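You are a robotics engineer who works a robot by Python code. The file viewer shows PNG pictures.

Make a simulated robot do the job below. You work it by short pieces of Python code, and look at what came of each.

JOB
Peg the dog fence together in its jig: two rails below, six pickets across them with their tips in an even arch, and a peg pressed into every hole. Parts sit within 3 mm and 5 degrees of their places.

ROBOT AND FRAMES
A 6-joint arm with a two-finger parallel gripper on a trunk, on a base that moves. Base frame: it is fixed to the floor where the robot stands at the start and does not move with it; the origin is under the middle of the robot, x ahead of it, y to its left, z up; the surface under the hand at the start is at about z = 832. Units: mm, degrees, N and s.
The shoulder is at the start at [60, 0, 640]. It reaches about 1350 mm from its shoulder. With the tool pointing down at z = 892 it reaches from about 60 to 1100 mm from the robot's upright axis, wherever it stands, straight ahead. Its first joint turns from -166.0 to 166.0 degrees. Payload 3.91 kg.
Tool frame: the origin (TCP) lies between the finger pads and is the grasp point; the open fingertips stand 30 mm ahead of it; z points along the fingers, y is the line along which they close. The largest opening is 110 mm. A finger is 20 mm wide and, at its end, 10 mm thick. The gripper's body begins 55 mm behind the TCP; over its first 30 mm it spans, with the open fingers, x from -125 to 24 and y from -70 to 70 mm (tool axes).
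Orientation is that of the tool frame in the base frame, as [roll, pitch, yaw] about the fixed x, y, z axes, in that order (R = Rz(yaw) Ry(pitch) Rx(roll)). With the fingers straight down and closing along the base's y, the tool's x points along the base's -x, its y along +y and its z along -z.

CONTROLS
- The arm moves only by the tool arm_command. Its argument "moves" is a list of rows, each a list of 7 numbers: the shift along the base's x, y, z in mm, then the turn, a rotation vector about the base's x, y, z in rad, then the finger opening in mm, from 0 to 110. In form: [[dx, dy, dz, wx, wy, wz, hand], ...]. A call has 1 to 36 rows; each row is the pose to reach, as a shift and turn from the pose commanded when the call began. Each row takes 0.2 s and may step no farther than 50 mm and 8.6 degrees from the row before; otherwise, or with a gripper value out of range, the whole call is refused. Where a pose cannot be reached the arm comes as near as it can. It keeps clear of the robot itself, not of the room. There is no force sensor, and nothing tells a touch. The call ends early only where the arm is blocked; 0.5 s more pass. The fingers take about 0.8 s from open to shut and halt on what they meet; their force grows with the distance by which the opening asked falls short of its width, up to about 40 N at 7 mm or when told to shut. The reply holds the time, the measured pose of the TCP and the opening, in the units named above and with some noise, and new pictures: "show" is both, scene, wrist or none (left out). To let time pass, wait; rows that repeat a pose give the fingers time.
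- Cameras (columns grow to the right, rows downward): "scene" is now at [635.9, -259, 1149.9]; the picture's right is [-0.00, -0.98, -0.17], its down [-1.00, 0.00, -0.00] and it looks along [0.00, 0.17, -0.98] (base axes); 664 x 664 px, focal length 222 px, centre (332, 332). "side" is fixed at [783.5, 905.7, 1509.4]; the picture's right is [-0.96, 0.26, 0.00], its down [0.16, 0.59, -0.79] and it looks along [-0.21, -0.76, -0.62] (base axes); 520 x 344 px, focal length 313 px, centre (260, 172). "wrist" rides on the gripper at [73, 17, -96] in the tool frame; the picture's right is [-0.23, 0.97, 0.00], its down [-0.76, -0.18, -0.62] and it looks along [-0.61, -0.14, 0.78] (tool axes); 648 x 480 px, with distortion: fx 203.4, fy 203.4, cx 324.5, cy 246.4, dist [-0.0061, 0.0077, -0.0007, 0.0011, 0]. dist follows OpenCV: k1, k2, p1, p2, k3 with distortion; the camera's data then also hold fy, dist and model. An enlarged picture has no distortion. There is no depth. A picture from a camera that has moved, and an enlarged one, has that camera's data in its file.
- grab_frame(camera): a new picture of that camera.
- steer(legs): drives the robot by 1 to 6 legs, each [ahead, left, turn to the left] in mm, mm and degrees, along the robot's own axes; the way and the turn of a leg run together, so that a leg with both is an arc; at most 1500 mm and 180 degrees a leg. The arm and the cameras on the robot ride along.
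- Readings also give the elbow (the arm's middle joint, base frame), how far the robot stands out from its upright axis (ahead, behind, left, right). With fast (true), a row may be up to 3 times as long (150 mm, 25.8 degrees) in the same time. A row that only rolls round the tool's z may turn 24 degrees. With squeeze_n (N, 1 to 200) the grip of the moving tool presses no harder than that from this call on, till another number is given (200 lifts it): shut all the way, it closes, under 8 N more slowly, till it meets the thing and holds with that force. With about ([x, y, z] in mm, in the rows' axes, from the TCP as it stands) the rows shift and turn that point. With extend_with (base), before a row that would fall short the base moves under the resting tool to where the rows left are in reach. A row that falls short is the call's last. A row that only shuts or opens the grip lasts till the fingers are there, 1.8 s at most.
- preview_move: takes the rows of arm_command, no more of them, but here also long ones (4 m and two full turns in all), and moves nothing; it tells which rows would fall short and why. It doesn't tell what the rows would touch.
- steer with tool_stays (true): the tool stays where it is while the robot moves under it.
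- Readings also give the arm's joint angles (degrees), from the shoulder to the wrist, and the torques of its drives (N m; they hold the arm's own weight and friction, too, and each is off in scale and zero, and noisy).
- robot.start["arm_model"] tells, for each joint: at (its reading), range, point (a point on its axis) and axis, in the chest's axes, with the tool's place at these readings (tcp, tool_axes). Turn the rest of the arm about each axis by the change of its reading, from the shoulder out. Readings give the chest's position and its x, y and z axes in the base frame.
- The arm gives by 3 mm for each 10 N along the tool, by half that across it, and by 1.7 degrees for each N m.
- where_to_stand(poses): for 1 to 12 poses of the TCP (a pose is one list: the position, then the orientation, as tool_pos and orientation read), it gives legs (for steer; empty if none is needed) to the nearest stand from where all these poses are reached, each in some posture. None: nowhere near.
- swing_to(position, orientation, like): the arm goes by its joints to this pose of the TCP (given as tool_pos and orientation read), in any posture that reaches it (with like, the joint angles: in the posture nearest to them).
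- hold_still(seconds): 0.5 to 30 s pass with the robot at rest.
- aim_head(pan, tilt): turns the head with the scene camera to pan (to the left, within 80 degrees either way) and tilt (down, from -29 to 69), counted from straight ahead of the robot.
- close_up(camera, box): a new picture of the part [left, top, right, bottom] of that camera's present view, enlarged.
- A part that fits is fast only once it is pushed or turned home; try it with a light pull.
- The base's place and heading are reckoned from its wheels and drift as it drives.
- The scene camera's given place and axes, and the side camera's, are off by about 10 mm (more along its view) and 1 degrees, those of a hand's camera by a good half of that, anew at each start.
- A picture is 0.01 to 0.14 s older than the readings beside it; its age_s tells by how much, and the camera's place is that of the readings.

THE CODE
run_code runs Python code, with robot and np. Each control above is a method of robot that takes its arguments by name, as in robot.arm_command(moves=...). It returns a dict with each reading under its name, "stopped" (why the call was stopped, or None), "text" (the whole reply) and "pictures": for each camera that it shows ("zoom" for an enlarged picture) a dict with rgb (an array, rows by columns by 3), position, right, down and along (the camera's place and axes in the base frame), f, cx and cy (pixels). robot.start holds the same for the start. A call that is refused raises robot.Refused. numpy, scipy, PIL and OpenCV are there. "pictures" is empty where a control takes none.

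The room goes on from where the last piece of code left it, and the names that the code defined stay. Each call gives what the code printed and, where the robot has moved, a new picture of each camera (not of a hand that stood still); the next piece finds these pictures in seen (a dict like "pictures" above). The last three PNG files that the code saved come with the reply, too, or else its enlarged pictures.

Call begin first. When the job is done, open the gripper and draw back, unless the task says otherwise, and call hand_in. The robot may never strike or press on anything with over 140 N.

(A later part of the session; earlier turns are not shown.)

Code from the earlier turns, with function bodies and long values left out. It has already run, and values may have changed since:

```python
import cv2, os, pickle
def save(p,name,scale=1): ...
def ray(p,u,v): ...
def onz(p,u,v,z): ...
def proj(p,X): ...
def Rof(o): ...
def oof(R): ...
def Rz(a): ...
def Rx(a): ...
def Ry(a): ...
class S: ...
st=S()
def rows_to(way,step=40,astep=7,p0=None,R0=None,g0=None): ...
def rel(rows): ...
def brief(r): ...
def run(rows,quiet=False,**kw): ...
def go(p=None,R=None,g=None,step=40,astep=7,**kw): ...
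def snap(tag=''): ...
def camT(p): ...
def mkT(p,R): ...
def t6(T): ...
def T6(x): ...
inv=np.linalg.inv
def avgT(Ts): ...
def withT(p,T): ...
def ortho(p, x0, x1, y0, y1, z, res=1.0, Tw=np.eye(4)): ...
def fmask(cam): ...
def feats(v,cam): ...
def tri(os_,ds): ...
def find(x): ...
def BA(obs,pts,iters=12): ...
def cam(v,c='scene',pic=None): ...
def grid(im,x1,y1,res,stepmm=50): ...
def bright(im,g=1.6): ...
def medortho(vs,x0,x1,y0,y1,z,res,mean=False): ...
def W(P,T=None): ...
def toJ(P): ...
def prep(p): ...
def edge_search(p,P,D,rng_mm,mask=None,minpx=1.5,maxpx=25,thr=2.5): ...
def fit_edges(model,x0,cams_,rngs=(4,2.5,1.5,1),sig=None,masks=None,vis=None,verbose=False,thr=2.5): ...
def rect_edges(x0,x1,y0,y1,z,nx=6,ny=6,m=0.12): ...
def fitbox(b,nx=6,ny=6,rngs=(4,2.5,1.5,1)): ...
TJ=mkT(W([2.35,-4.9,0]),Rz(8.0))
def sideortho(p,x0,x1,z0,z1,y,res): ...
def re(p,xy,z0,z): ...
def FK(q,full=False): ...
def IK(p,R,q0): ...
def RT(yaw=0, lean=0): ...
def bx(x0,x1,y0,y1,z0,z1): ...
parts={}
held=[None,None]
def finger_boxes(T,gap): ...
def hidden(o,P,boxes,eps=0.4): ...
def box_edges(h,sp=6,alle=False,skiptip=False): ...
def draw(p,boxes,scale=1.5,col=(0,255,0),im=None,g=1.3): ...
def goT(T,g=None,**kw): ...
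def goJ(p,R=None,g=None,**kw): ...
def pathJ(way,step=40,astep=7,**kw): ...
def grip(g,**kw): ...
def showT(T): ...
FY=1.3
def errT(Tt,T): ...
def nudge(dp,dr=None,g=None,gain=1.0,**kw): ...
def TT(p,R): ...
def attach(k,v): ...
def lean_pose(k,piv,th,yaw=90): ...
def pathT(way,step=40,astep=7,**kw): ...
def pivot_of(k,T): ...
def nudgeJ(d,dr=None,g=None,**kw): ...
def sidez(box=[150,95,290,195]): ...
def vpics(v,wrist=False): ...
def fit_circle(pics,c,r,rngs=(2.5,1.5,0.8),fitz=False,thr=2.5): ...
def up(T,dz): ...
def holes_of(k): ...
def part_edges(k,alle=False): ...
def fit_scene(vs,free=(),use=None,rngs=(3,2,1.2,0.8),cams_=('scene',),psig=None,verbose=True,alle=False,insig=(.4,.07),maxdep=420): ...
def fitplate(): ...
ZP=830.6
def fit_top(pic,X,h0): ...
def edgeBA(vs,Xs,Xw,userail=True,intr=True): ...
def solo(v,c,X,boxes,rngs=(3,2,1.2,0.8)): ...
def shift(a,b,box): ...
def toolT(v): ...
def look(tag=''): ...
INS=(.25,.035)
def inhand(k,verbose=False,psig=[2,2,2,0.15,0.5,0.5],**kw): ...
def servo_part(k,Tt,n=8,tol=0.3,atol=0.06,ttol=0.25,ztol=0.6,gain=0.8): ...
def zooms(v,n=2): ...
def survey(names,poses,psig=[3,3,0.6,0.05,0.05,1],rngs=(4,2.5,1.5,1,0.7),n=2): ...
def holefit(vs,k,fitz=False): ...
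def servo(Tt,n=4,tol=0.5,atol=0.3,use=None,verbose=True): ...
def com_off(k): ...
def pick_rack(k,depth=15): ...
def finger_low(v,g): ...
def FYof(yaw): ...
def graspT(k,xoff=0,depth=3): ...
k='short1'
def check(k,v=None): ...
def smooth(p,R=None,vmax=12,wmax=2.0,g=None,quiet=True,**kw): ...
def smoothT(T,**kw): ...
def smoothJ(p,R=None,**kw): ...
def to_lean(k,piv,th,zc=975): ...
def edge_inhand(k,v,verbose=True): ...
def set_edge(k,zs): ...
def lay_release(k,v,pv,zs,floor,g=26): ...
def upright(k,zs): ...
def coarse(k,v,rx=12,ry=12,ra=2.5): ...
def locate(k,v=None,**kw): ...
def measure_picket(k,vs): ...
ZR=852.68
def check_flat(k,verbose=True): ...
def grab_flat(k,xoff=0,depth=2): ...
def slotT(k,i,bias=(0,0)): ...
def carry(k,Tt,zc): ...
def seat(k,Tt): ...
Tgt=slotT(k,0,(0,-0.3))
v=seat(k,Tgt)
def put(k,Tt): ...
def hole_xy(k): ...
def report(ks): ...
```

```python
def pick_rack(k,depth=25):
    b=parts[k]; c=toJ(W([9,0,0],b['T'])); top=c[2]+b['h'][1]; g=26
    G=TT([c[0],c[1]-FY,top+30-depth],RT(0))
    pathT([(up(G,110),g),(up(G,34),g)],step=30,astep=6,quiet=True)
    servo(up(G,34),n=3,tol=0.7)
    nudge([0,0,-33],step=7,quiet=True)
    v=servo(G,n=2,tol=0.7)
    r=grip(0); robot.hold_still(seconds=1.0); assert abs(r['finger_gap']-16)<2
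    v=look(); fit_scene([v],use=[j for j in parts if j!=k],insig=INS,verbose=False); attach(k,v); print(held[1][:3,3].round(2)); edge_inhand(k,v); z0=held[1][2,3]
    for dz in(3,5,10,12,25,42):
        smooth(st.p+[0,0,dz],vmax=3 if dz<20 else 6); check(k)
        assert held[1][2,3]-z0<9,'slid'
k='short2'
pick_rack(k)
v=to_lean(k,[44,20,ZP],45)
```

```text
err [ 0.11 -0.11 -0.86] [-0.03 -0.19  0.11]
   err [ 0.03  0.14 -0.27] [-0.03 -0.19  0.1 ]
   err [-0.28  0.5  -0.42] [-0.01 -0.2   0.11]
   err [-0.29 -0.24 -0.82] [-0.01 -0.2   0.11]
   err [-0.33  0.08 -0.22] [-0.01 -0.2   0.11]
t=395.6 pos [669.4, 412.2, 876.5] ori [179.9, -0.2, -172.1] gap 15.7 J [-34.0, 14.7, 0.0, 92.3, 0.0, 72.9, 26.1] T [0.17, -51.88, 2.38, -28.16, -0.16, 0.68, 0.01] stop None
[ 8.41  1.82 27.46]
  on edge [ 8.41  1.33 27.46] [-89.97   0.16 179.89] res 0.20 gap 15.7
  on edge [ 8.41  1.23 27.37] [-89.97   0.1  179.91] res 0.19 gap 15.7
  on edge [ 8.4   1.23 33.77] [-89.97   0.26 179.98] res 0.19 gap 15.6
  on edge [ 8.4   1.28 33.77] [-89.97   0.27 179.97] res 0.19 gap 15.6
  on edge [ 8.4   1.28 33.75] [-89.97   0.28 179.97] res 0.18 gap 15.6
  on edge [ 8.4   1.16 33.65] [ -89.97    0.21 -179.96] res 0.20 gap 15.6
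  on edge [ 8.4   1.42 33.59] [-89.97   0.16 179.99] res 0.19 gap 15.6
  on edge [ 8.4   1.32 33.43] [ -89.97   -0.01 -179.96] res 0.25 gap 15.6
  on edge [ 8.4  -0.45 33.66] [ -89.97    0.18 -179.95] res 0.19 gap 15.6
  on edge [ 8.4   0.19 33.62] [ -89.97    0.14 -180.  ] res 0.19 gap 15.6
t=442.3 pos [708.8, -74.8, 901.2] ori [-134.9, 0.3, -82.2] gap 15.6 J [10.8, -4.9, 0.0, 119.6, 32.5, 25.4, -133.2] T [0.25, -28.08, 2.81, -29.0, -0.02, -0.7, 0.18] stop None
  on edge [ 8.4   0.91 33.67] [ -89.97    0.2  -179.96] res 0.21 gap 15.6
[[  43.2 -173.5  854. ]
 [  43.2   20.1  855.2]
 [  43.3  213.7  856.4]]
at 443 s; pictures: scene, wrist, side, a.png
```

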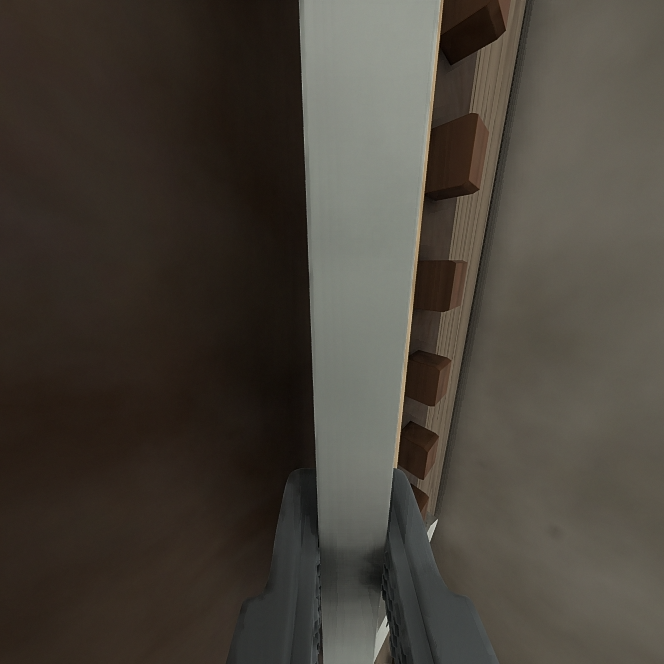

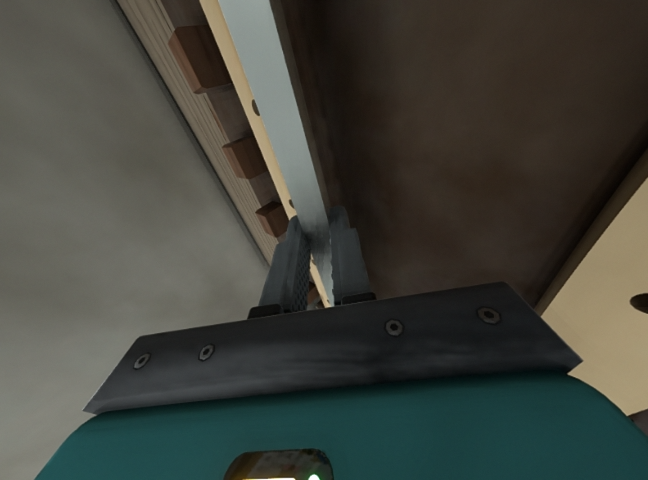

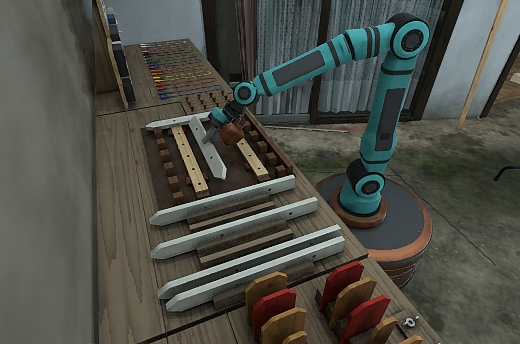

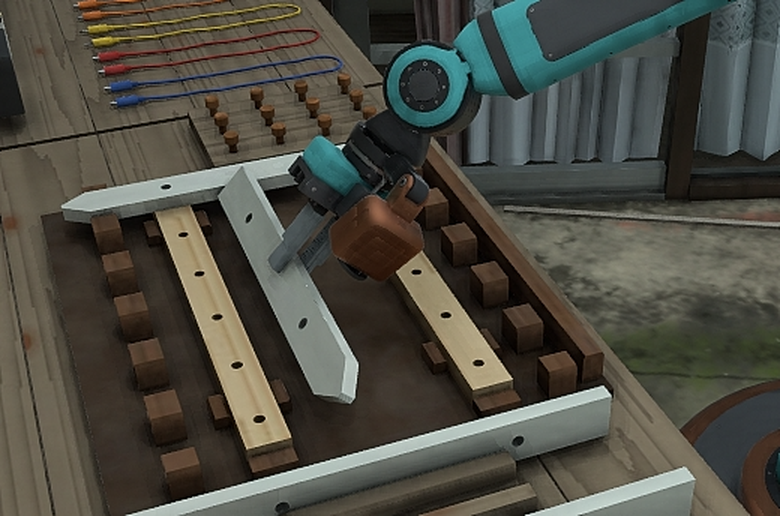

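```python
v,pv=set_edge(k,ZP)
lay_release(k,v,pv,ZP,ZP)
upright(k,ZP)
v=locate(k); holefit([v],k); measure_picket(k,[v])
save(draw(cam(v),list(parts.values()),1.5),'b.png')
```

```text
on edge [ 8.4   0.91 33.74] [ -89.97    0.25 -179.96] res 0.21 gap 15.6
  on edge [ 8.4   0.86 33.25] [ -89.97    0.03 -179.97] res 0.22 gap 15.6
[[42.4, -173.8, 836.8], [42.7, 19.8, 835.9], [43.1, 213.4, 835.0]]
  on edge [ 8.4   0.83 33.31] [ -89.97    0.05 -179.98] res 0.21 gap 15.6
[[42.2, -173.2, 831.5], [42.5, 20.4, 830.9], [42.8, 214.0, 830.2]]
  slide -23.3 -5.4 finger corner over floor 7.9
t=454.5 pos [678.9, -79.1, 872.1] ori [-135.1, -0.1, -81.9] gap 25.4 J [11.8, -6.6, 0.0, 124.6, 37.1, 23.1, -139.2] T [-0.05, -23.86, 2.15, -27.24, -0.05, -0.32, 0.17] stop None
  coarse [665.   3.   0.   0.] xyz [ 22.96  20.43 838.6 ] rpy [ 0.    0.   89.91]
  short2 xyz [ 22.48  21.78 838.84] rpy [-0.   -0.02 90.08] d [ 1.36  0.48  0.24 -0.   -0.02  0.17] sd [0.13 0.05 0.17 0.05 0.04 0.02]
  n 2623 med 0.38 tool xyz [  18.65   20.43 1020.71] rpy [-179.88   -0.02  -89.96] corr [-0.06  0.56  0.16 -0.01 -0.01  0.  ]
   hole short2 [ 22.62 -81.82 846.81] [ 22.59 -81.79   5.75 846.81] 76 0.42
   hole short2 [ 22.34 128.18 846.88] [ 22.36 128.11   5.71 846.88] 76 0.36
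  halfwidth 22.58 foot -193.36 tip 226.38 shoulder 192.81 tiphalf -0.87 length 419.7 382 0.2602122960139811
at 460 s; pictures: scene, wrist, side, a.png, b.png
```

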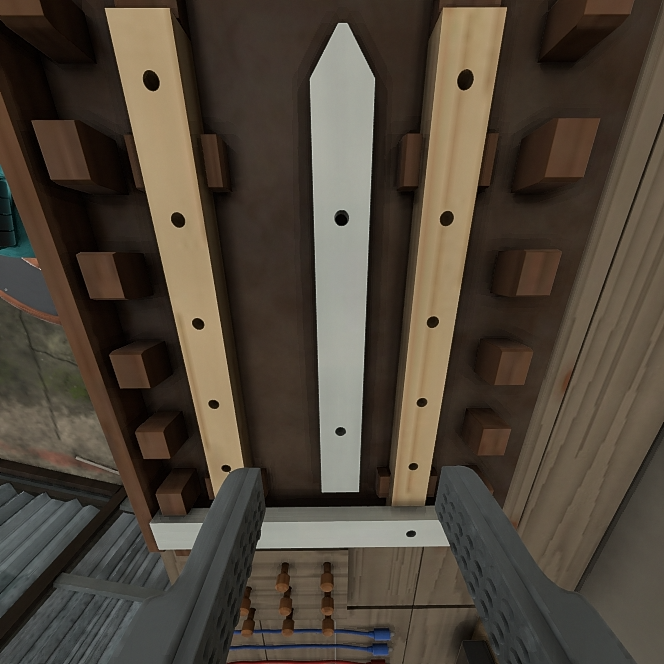

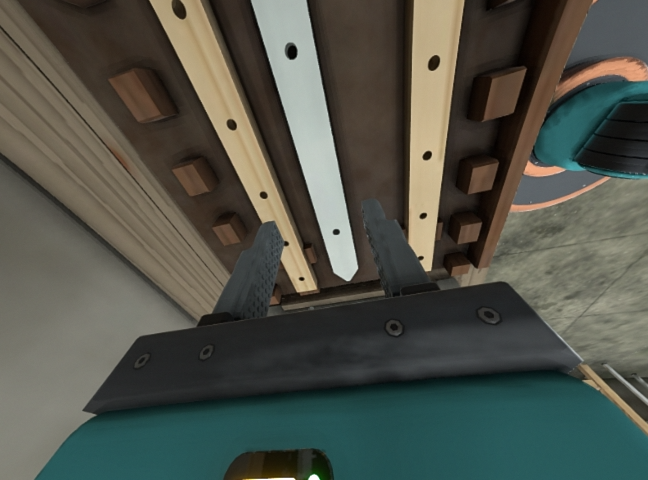

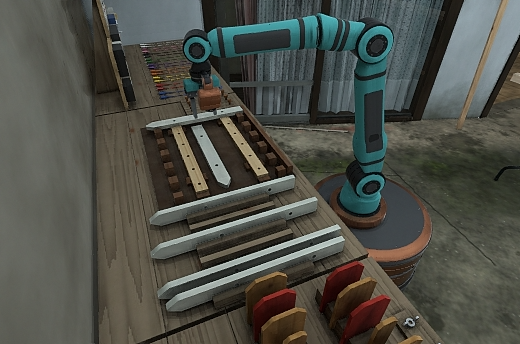

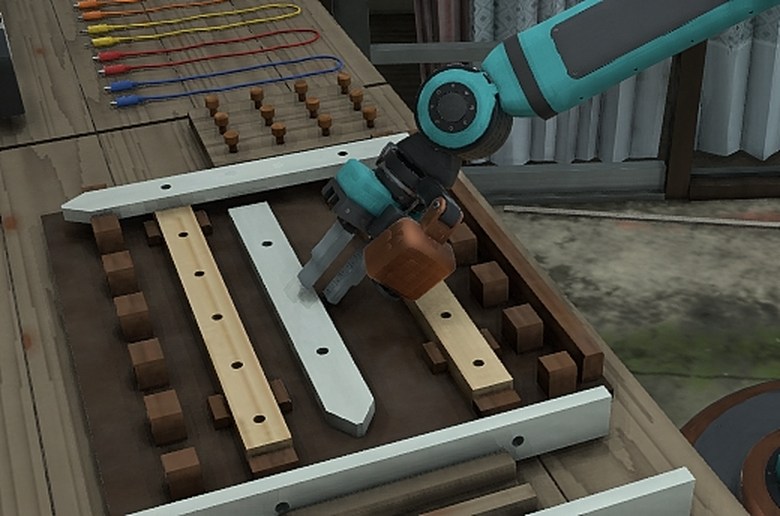

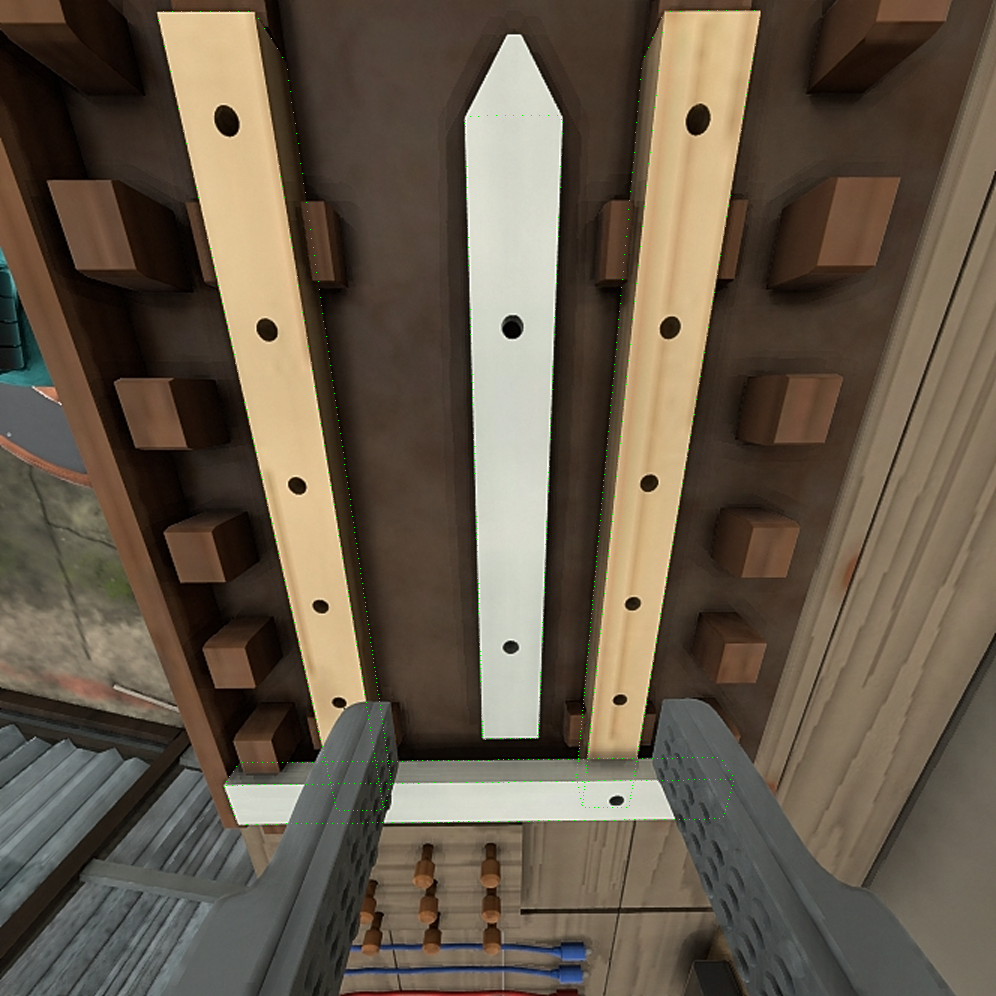

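```python
def touchdown(k,Tt,tries=6,tol=0.35):
    for i in range(tries):
        dz=Tt[2,3]-parts[k]['T'][2,3]+0.1
        smooth(st.p+[0,0,dz],vmax=0.8); inhand(k)
        E=np.array([toJ(W([x,0,0],Tt))-toJ(W([x,0,0],parts[k]['T'])) for x in holes_of(k)[0]]); worst=np.linalg.norm(E[:,:2],axis=1).max()
        print('  down',showT(parts[k]['T']),'worst %.2f'%worst)
        if (worst<tol+0.04*i and abs(E[:,2].mean())<0.7) or i==tries-1: return
        dp,dr=errT(Tt,parts[k]['T'])
        smooth(st.p+[0,0,2.5],vmax=1.5)
        nudge([dp[0]*0.8,dp[1]*0.8,0],[0,0,dr[2]*(abs(dr[2])>0.06)*0.8],quiet=True); inhand(k)
def release(k):
    grip(57,quiet=True); held[0]=None
    A=inv(TJ)@parts[k]['T']; parts[k]['T']=TJ@mkT([A[0,3],A[1,3],ZR+8],Rz(np.degrees(np.arctan2(A[1,0],A[0,0]))))
    nudge([0,0,20],step=5,quiet=True); nudge([0,0,30],step=15,quiet=True)
def seat(k,Tt):
    smoothT(up(Tt,14)@inv(held[1]),vmax=4)
    servo_part(k,up(Tt,14),n=3,tol=0.6,atol=0.15,ztol=1)
    smooth(st.p+[0,0,-12],vmax=3)
    servo_part(k,up(Tt,2),n=3,tol=0.35,atol=0.07)
    touchdown(k,Tt)
grab_flat(k,12)
Tgt=slotT(k,5,(0,0))
carry(k,Tgt,890)
seat(k,Tgt)
```

```text
err [ 1.13 -0.18  0.28] [0.03 0.12 0.04]
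   err [ 0.25  0.2  -0.46] [0.03 0.12 0.03]
   err [ 0.3  -0.83 -1.85] [0.02 0.12 0.03]
   err [-0.51  0.56 -0.59] [0.02 0.12 0.03]
   err [-0.29 -0.03 -0.31] [0.02 0.12 0.03]
  short2 xyz [ 22.52  21.54 838.37] rpy [-0.    0.01 90.05] d [-0.24 -0.04 -0.47  0.    0.03 -0.03] sd [0.27 0.23 0.17 0.1  0.08 0.07]
  n 86 med 0.19 tool xyz [ 21.88  33.31 862.45] rpy [-179.94   -0.01  -89.97] corr [-0.02  0.21  0.3  -0.01 -0.   -0.  ]
  in hand [11.75 -0.61 24.09] [-179.95   -0.01  179.98] 44.0
  in hand [11.75 -0.61 24.11] [-179.95   -0.02  179.99] 44.0
  in hand [12.89  1.21 24.03] [-179.96   -0.08  179.98] 44.0
  in hand [12.9   1.2  24.06] [-179.96   -0.05  179.98] 44.0
   err [ 0.25 -0.14 -0.02] [ 0.01 -0.09 -0.01] | hand [12.89  1.22 24.06] [-179.96   -0.06  180.  ]
   err [ 0.15  0.2  -0.43] [ 0.01 -0.79 -0.07] | hand [12.87  1.2  24.09] [-179.97   -0.11  179.98]
   err [-0.33  0.8   0.91] [ 0.04  0.36 -0.06] | hand [12.93  1.2  24.03] [-179.97   -0.41  179.99]
   err [-0.19 -0.    0.24] [ 0.14  0.33 -0.01] | hand [12.9   1.2  24.02] [-179.98   -0.43 -179.99]
   err [-0.12 -0.02 -0.2 ] [ 0.23 -0.17  0.  ] | hand [12.9   1.21 24.03] [-179.98   -0.4  -179.99]
  down xyz [ -1.98 210.57 860.9 ] rpy [-0.19  0.2  -0.01] worst 0.31
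at 502 s; pictures: scene, wrist, side
```

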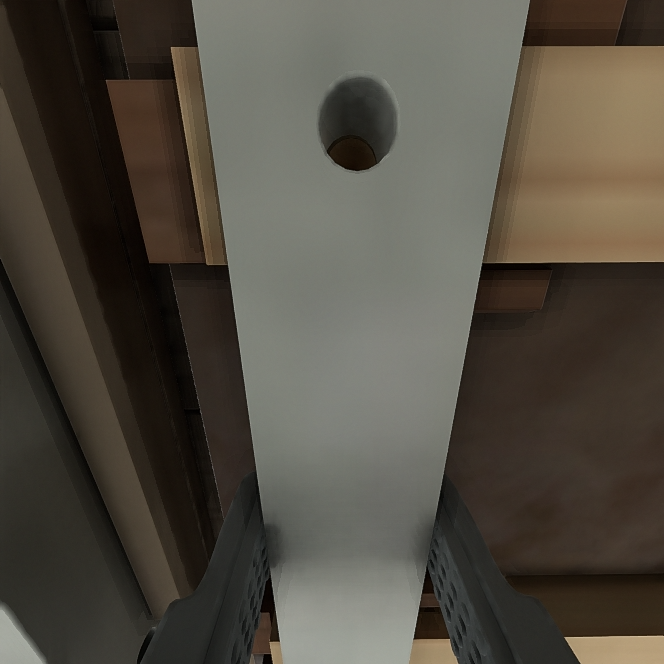

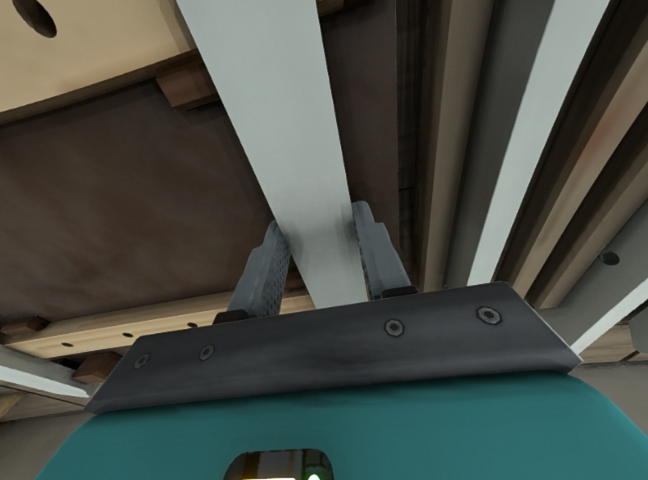

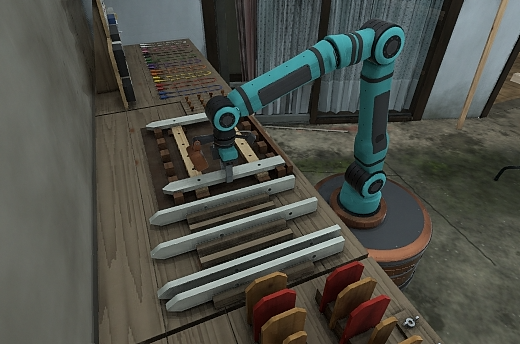

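```python
release(k)
placed=['short1','short2']
def fullsurvey(ys=(150,-150),x=-50,z=1010):
    vs=survey(placed+['rail1','rail2'],[([x,y,z],RT(0)) for y in ys],psig=[2,2,0.3,0.05,0.05,0.5],rngs=(2,1.2,0.8)); report(placed)
    save(np.hstack([draw(cam(v),[parts[j] for j in placed+['rail1','rail2']],1,g=1.1) for v in vs]),'s.png'); return vs
vs=fullsurvey((-150,150))
```

```text
short1 xyz [  -1.44 -209.68  860.52] rpy [ 0.01 -0.01  0.05] d [ 0.02 -0.02 -0.01  0.   -0.    0.  ] sd [0.12 0.08 0.13 0.05 0.04 0.03]
  short2 xyz [ -1.96 210.68 860.53] rpy [-0.   -0.    0.01] d [ 0.02  0.11 -0.15 -0.   -0.    0.02] sd [0.12 0.08 0.13 0.05 0.04 0.03]
  rail1 xyz [104.41   0.28 841.73] rpy [-0.   -0.   90.01] d [ 0.02  0.02  0.05  0.   -0.01 -0.  ] sd [0.07 0.06 0.09 0.05 0.03 0.02]
  rail2 xyz [-105.64    0.32  841.71] rpy [ 0.03  0.   90.01] d [ 0.07  0.03 -0.02  0.01 -0.01  0.01] sd [0.08 0.07 0.07 0.05 0.03 0.03]
  n 4178 med 0.43 tool xyz [ -48.63  148.3  1010.16] rpy [-179.95    0.13  179.95] corr [ 0.36 -0.15  0.13 -0.01 -0.03 -0.  ]
short1 xyz [  -1.44 -209.68  860.52] rpy [ 0.01 -0.01  0.05]   rail2 off [ 0.54 -0.1 ]  rail1 off [0.52 0.14]
short2 xyz [ -1.96 210.68 860.53] rpy [-0.   -0.    0.01]   rail2 off [0.11 0.33]  rail1 off [0.05 0.43]
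at 512 s; pictures: scene, wrist, side, s.png
```

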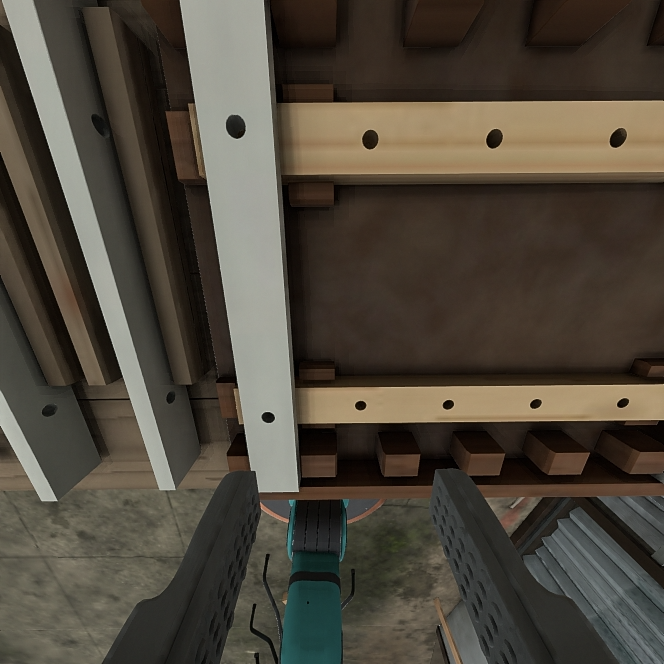

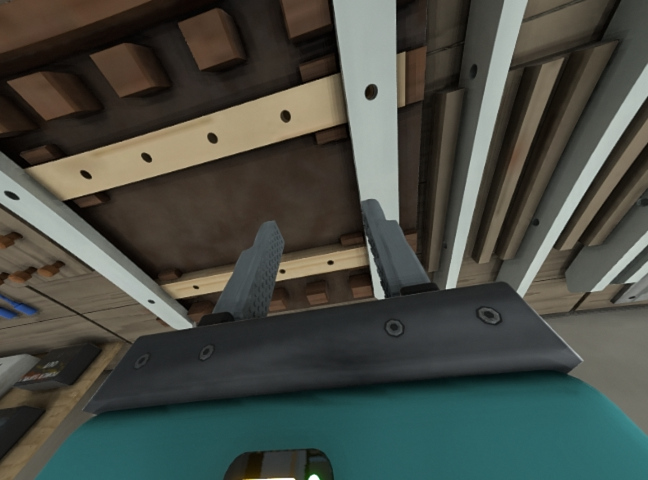

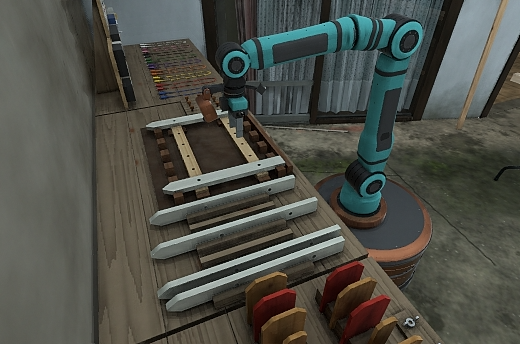

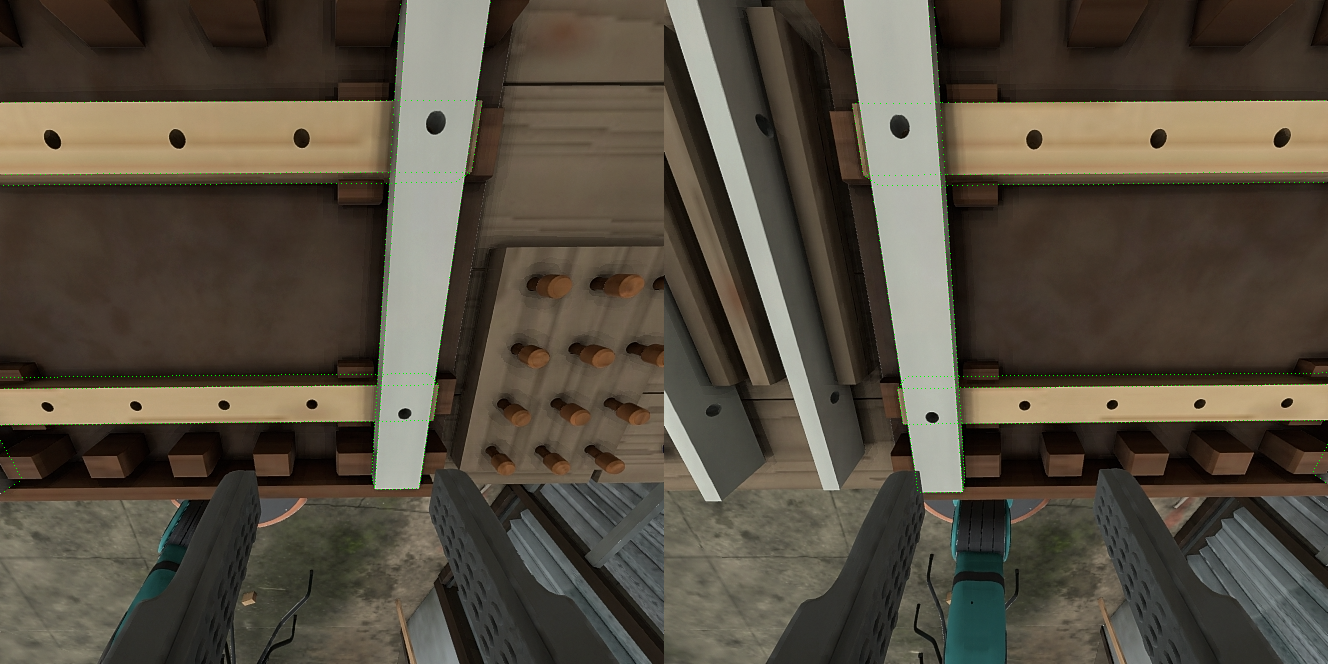

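```python
k='mid1'; ZS=868.6
pick_rack(k)
v=to_lean(k,[22,0,ZS],50,zc=985)
```

```text
err [-0.24 -0.37  0.51] [0.09 0.04 0.07]
   err [-0.53 -0.92 -1.45] [0.06 0.02 0.06]
   err [-0.43 -0.32 -0.1 ] [0.04 0.01 0.06]
t=518.5 pos [699.4, 212.0, 876.8] ori [180.0, 0.0, -171.9] gap 15.7 J [-18.3, 8.8, 0.0, 100.1, -0.1, 70.9, 10.4] T [0.33, -44.68, 2.44, -26.93, -0.58, -0.5, 0.16] stop None
[ 9.31  1.33 27.51]
  on edge [ 9.31  1.45 27.09] [ -89.94   -0.18 -179.97] res 0.23 gap 15.7
  on edge [ 9.31  1.37 27.23] [ -89.94   -0.06 -179.97] res 0.22 gap 15.7
  on edge [ 9.31  1.34 27.36] [ -89.94    0.03 -180.  ] res 0.22 gap 15.7
  on edge [ 9.31  1.36 27.31] [ -89.94    0.02 -179.98] res 0.22 gap 15.7
  on edge [ 9.31  1.45 26.97] [ -89.94   -0.22 -179.93] res 0.25 gap 15.7
  on edge [ 9.31  1.48 26.99] [ -89.94   -0.2  -179.91] res 0.23 gap 15.7
  on edge [ 9.31  1.47 26.95] [ -89.94   -0.24 -179.91] res 0.23 gap 15.7
  on edge [ 9.31  1.84 26.02] [ -89.94   -1.03 -179.6 ] res 0.30 gap 15.7
  on edge [ 9.36 -0.44 27.87] [ -89.94    0.27 -179.98] res 0.20 gap 15.7
  on edge [ 9.36  0.38 27.24] [ -89.94   -0.03 -179.96] res 0.20 gap 15.7
t=562.2 pos [691.6, -96.3, 931.3] ori [-130.0, 0.2, -82.0] gap 15.7 J [14.0, -7.8, 0.0, 120.5, 42.4, 25.5, -143.9] T [-0.49, -24.39, 2.37, -29.69, 0.07, -0.57, 0.14] stop None
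  on edge [ 9.36  1.05 26.81] [ -89.94   -0.12 -179.96] res 0.22 gap 15.7
[[  20.7 -216.   892.8]
 [  21.1    1.   893.2]
 [  21.5  218.   893.5]]
at 563 s; pictures: scene, wrist, side, a.png
```

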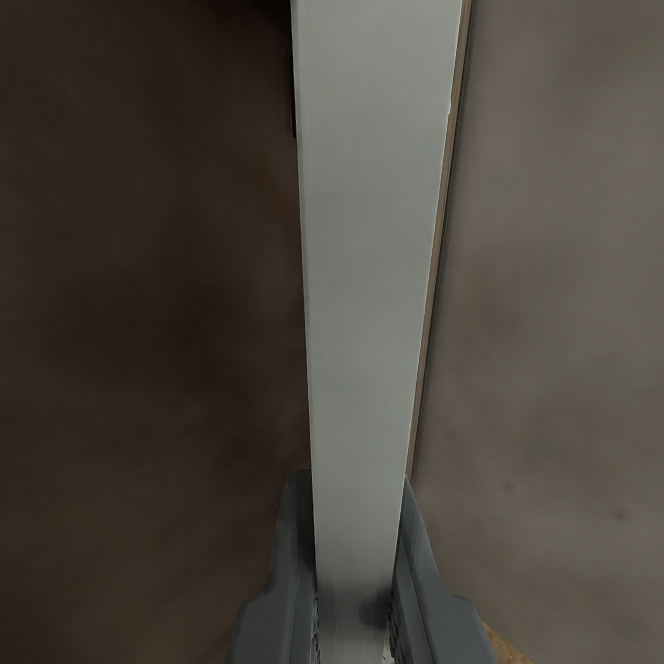

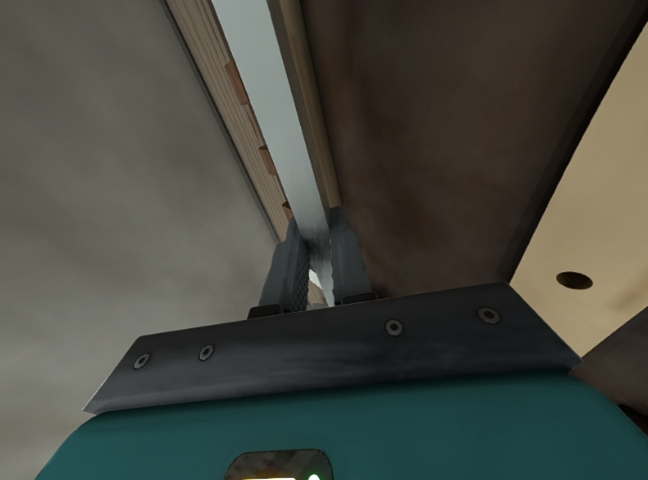

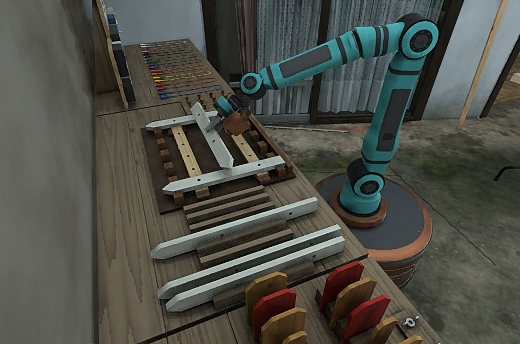

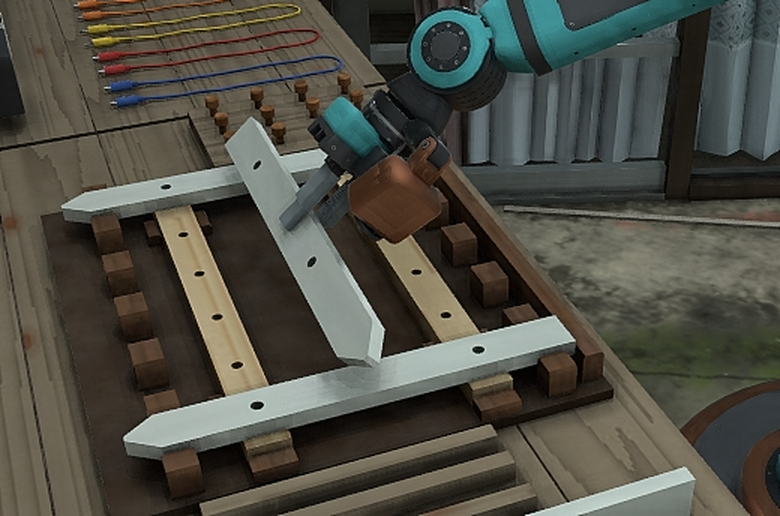

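```python
v,pv=set_edge(k,ZS+0.3)
lay_release(k,v,pv,ZS,ZP,g=30)
upright(k,ZS)
def locate2(k):
    c=toJ(parts[k]['T'][:3,3]); goJ([c[0],c[1]+15,1050],RT(90),58,quiet=True)
    v=locate(k); holefit([v],k); measure_picket(k,[v])
    save(draw(cam(v),list(parts.values()),1.5,g=1.1),'b.png'); return v
v=locate2(k)
o=fit_scene([v],free=placed+['rail1','rail2'],psig=[2,2,0.3,0.05,0.05,0.5],rngs=(2,1.2,0.8),insig=INS)
```

```text
on edge [ 9.36  1.03 26.84] [ -89.94   -0.1  -179.97] res 0.22 gap 15.7
  on edge [ 9.36  1.06 26.88] [ -89.94   -0.1  -179.96] res 0.22 gap 15.7
[[20.8, -216.3, 873.5], [21.1, 0.7, 873.9], [21.5, 217.7, 874.3]]
  on edge [ 9.36  1.07 26.76] [ -89.94   -0.18 -179.95] res 0.23 gap 15.7
[[20.3, -216.3, 869.4], [20.9, 0.7, 869.6], [21.5, 217.7, 869.8]]
  slide -25.8 -8.6 finger corner over floor 38.4
t=574.7 pos [658.5, -101.9, 898.4] ori [-130.2, 0.2, -81.8] gap 30.6 J [15.7, -9.7, 0.0, 125.8, 49.2, 24.2, -152.1] T [0.13, -19.96, 2.12, -27.38, 0.02, -0.18, 0.14] stop None
  coarse [704.8   1.    2.    0.2] xyz [ -0.57   2.7  876.6 ] rpy [ 0.    0.   90.09]
  mid1 xyz [ -0.7    2.   876.77] rpy [-0.   -0.01 90.03] d [-0.71  0.13  0.17 -0.   -0.01 -0.07] sd [0.26 0.05 0.2  0.05 0.04 0.02]
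  n 3012 med 0.42 tool xyz [  -1.97   16.86 1050.26] rpy [180.     0.14 -89.94] corr [-0.    0.56  0.1  -0.02 -0.02 -0.  ]
   hole mid1 [  -0.64 -125.    884.74] [  -0.58 -125.02    5.74  884.74] 71 0.27
   hole mid1 [ -0.74  85.   884.79] [ -1.16  85.22   5.12 884.79] 69 0.39
  halfwidth 22.54 foot -216.77 tip 247.62 shoulder 216.44 tiphalf 0.96 length 464.4 406 0.31475687959603127
  short1 xyz [  -1.43 -209.73  860.54] rpy [ 0.   -0.01  0.09] d [ 0.02 -0.05  0.01 -0.    0.    0.03] sd [0.19 0.28 0.18 0.05 0.05 0.09]
  short2 xyz [ -1.96 210.75 860.44] rpy [-0.03  0.   -0.01] d [ 0.    0.07 -0.08 -0.03  0.01 -0.03] sd [0.11 0.09 0.13 0.05 0.04 0.03]
  rail1 xyz [104.41   0.29 841.74] rpy [-0.01 -0.   89.99] d [ 0.01  0.01  0.01 -0.01  0.   -0.01] sd [0.1  0.08 0.13 0.05 0.04 0.03]
  rail2 xyz [-105.6     0.33  841.82] rpy [ 0.04  0.   90.01] d [ 0.01 -0.04  0.11  0.01  0.    0.  ] sd [0.1  0.08 0.14 0.05 0.04 0.03]
  n 3010 med 0.41 tool xyz [  -1.94   16.89 1050.27] rpy [179.99   0.14 -89.94] corr [-0.03  0.54  0.09 -0.02 -0.02  0.  ]
at 582 s; pictures: scene, wrist, side, a.png, b.png
```

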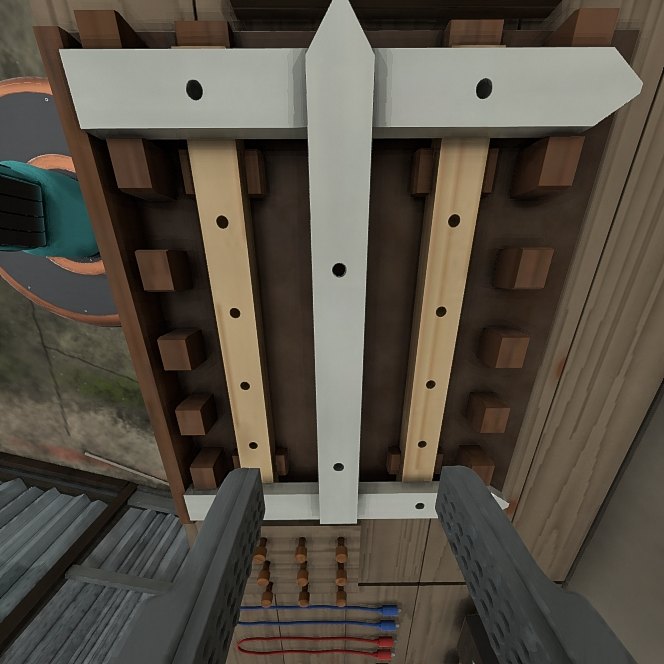

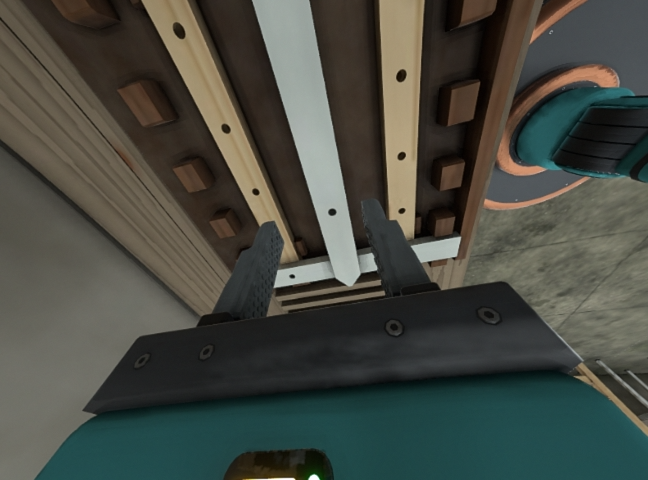

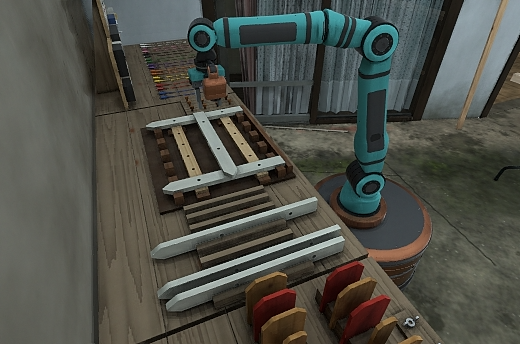

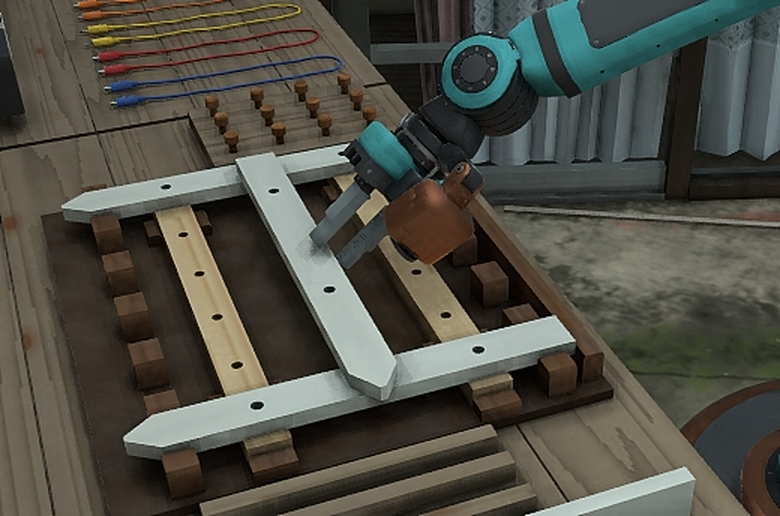

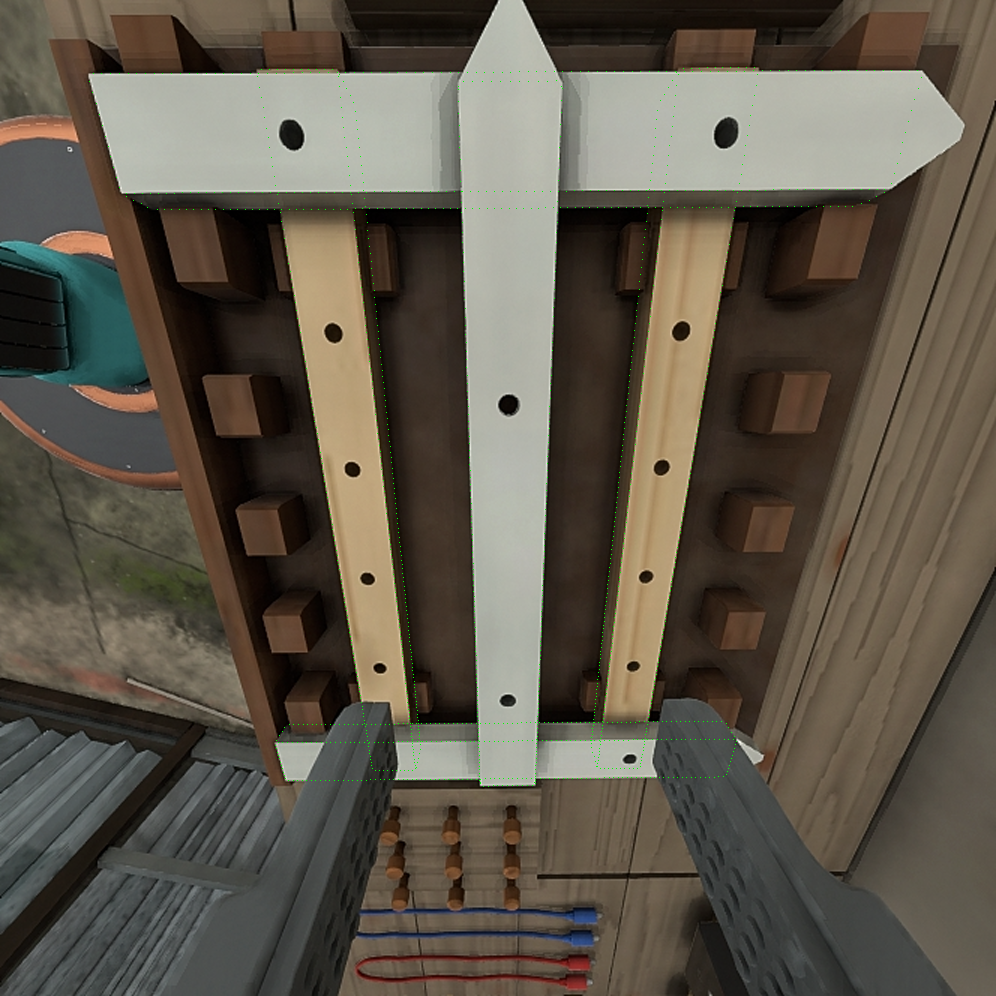

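```python
grab_flat(k,9,depth=-6)
Tgt=slotT(k,1,(0,-0.05))
carry(k,Tgt,897)
seat(k,Tgt)
```

```text
err [ 0.5  -1.26  0.1 ] [-0.15  0.   -0.05]
   err [-0.29  0.54 -0.16] [-0.15  0.01 -0.04]
   err [ 0.03  0.67 -2.13] [-0.15  0.   -0.03]
   err [0.17 0.1  0.14] [-0.14 -0.   -0.03]
  mid1 xyz [ -1.22   1.48 876.48] rpy [-0.    0.01 90.04] d [-0.52  0.52 -0.29 -0.    0.02  0.01] sd [0.17 0.14 0.12 0.1  0.08 0.1 ]
  n 245 med 0.22 tool xyz [ -1.89  10.56 892.58] rpy [179.99   0.15 -89.93] corr [-0.06  0.51  0.07 -0.01 -0.01  0.  ]
  in hand [ 9.14 -0.67 16.07] [ 179.97   -0.18 -179.96] 44.4
  in hand [ 9.13 -0.67 16.08] [ 179.97   -0.17 -179.97] 44.4
  in hand [10.33  1.17 16.05] [ 179.96   -0.18 -179.96] 44.4
  in hand [10.34  1.19 16.07] [ 179.95   -0.18 -179.95] 44.4
   err [-0.17  0.45 -0.31] [ 0.23 -0.24 -0.18] | hand [10.35  1.17 16.07] [ 179.95   -0.17 -179.96]
   err [0.19 0.36 0.74] [0.16 0.22 0.34] | hand [10.35  1.18 16.08] [ 179.94   -0.16 -179.95]
   err [ 0.34 -0.52 -0.35] [ 0.1   0.17 -0.17] | hand [10.34  1.16 16.08] [ 179.94   -0.16 -179.96]
   err [ 0.39 -0.5  -0.32] [ 0.1   0.17 -0.18] | hand [10.35  1.16 16.08] [ 179.94   -0.17 -179.96]
   err [ 0.09  0.38 -0.12] [ 0.03  0.08 -0.1 ] | hand [10.36  1.17 16.07] [ 179.93   -0.18 -179.96]
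   err [-0.32 -0.36  0.56] [ 0.05  0.07 -0.03] | hand [10.37  1.17 16.06] [ 179.93   -0.18 -179.96]
   err [ 0.12 -0.38 -0.28] [-0.01 -0.01  0.  ] | hand [10.37  1.17 16.07] [ 179.92   -0.18 -179.96]
   err [ 0.11 -0.3  -0.26] [0. 0. 0.] | hand [10.36  1.17 16.07] [ 179.91   -0.18 -179.96]
  down xyz [  21.35 -126.12  860.48] rpy [-0.05  0.02  0.01] worst 0.39
  down xyz [  21.55 -125.33  860.62] rpy [-0.05  0.02 -0.01] worst 0.47
  down xyz [  21.35 -126.35  860.44] rpy [-0.1   0.03  0.01] worst 0.61
  down xyz [  21.35 -125.37  861.57] rpy [-0.04  0.03  0.01] worst 0.43
  down xyz [  22.06 -126.11  860.78] rpy [ 0.04  0.02 -0.14] worst 0.80
  down xyz [  21.41 -125.94  861.33] rpy [ 0.04  0.01 -0.11] worst 0.34
at 638 s; pictures: scene, wrist, side
```

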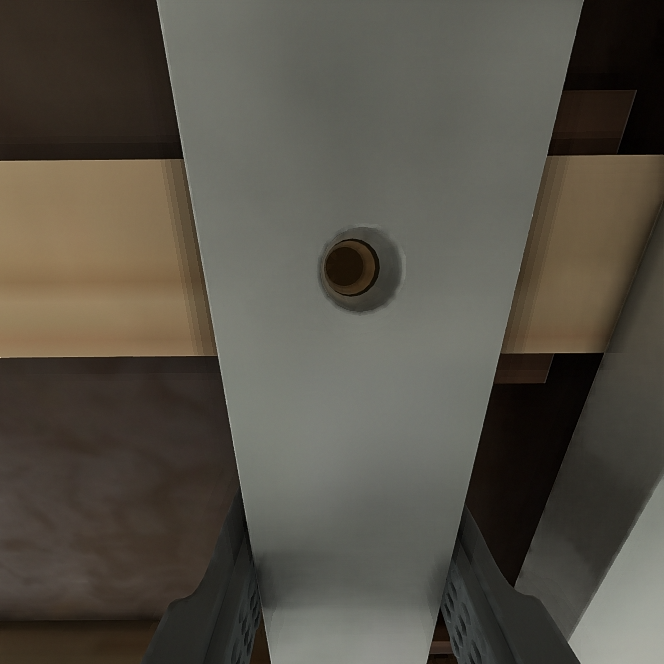

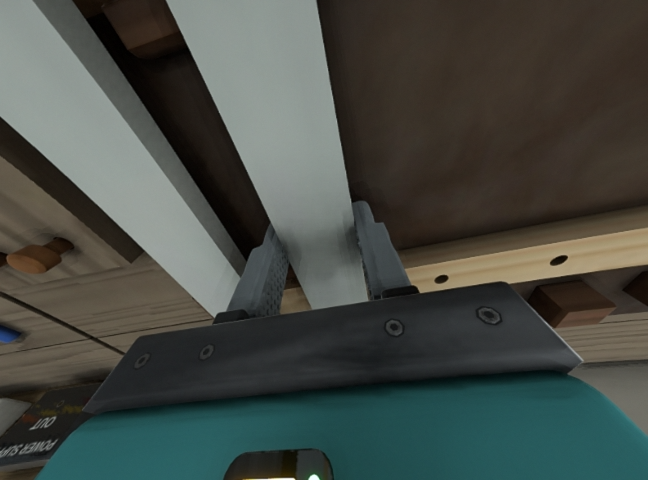

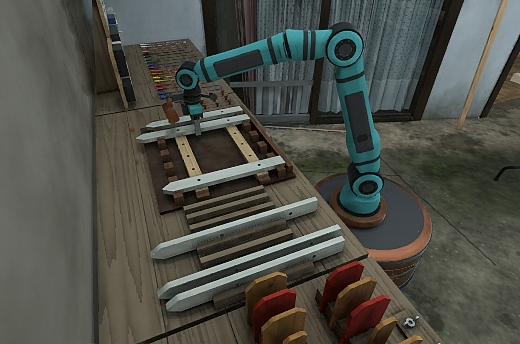

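```python
nudge([0,0,-0.6],quiet=True); inhand(k); print(showT(parts[k]['T']))
release(k); placed.append(k)
vs=fullsurvey((-150,150))
goJ([40,540,1040],RT(0),26,quiet=True); v1=look(); fit_scene([v1],insig=INS)
```

```text
xyz [  21.37 -125.88  860.5 ] rpy [ 0.02  0.03 -0.1 ]
  short1 xyz [  -1.47 -209.65  860.56] rpy [ 0.01 -0.01  0.05] d [-0.03  0.03  0.03  0.   -0.    0.  ] sd [0.12 0.08 0.13 0.05 0.04 0.03]
  short2 xyz [ -1.95 210.69 860.49] rpy [-0.01  0.    0.01] d [ 0.02  0.01 -0.03 -0.01  0.01 -0.01] sd [0.12 0.08 0.12 0.05 0.04 0.03]
  mid1 xyz [  21.45 -126.03  860.62] rpy [-0.   -0.02 -0.09] d [ 0.08 -0.15 -0.06 -0.   -0.02  0.  ] sd [0.1  0.07 0.1  0.05 0.03 0.02]
  rail1 xyz [104.42   0.29 841.72] rpy [ 0.   -0.   90.01] d [ 0.01 -0.   -0.01  0.01 -0.    0.  ] sd [0.08 0.06 0.1  0.05 0.03 0.02]
  rail2 xyz [-105.63    0.32  841.73] rpy [ 0.04  0.01 90.  ] d [-0.   -0.    0.02  0.01  0.   -0.01] sd [0.08 0.08 0.09 0.05 0.04 0.03]
  n 4089 med 0.42 tool xyz [ -50.14  150.16 1009.93] rpy [179.84   0.02 179.93] corr [ 0.26 -0.13  0.08 -0.01 -0.01 -0.  ]
short1 xyz [  -1.47 -209.65  860.56] rpy [ 0.01 -0.01  0.05]   rail2 off [ 0.54 -0.07]  rail1 off [0.48 0.16]
short2 xyz [ -1.95 210.69 860.49] rpy [-0.01  0.    0.01]   rail2 off [0.09 0.35]  rail1 off [0.07 0.41]
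mid1 xyz [  21.45 -126.03  860.62] rpy [-0.   -0.02 -0.09]   rail2 off [ 0.07 -0.14]  rail1 off [ 0.01 -0.46]
  n 732 med 0.57 tool xyz [  40.91  541.82 1040.28] rpy [179.86  -0.03 179.92] corr [-0.02  0.56 -0.37 -0.04 -0.03  0.  ]
at 650 s; pictures: scene, wrist, side, s.png
```

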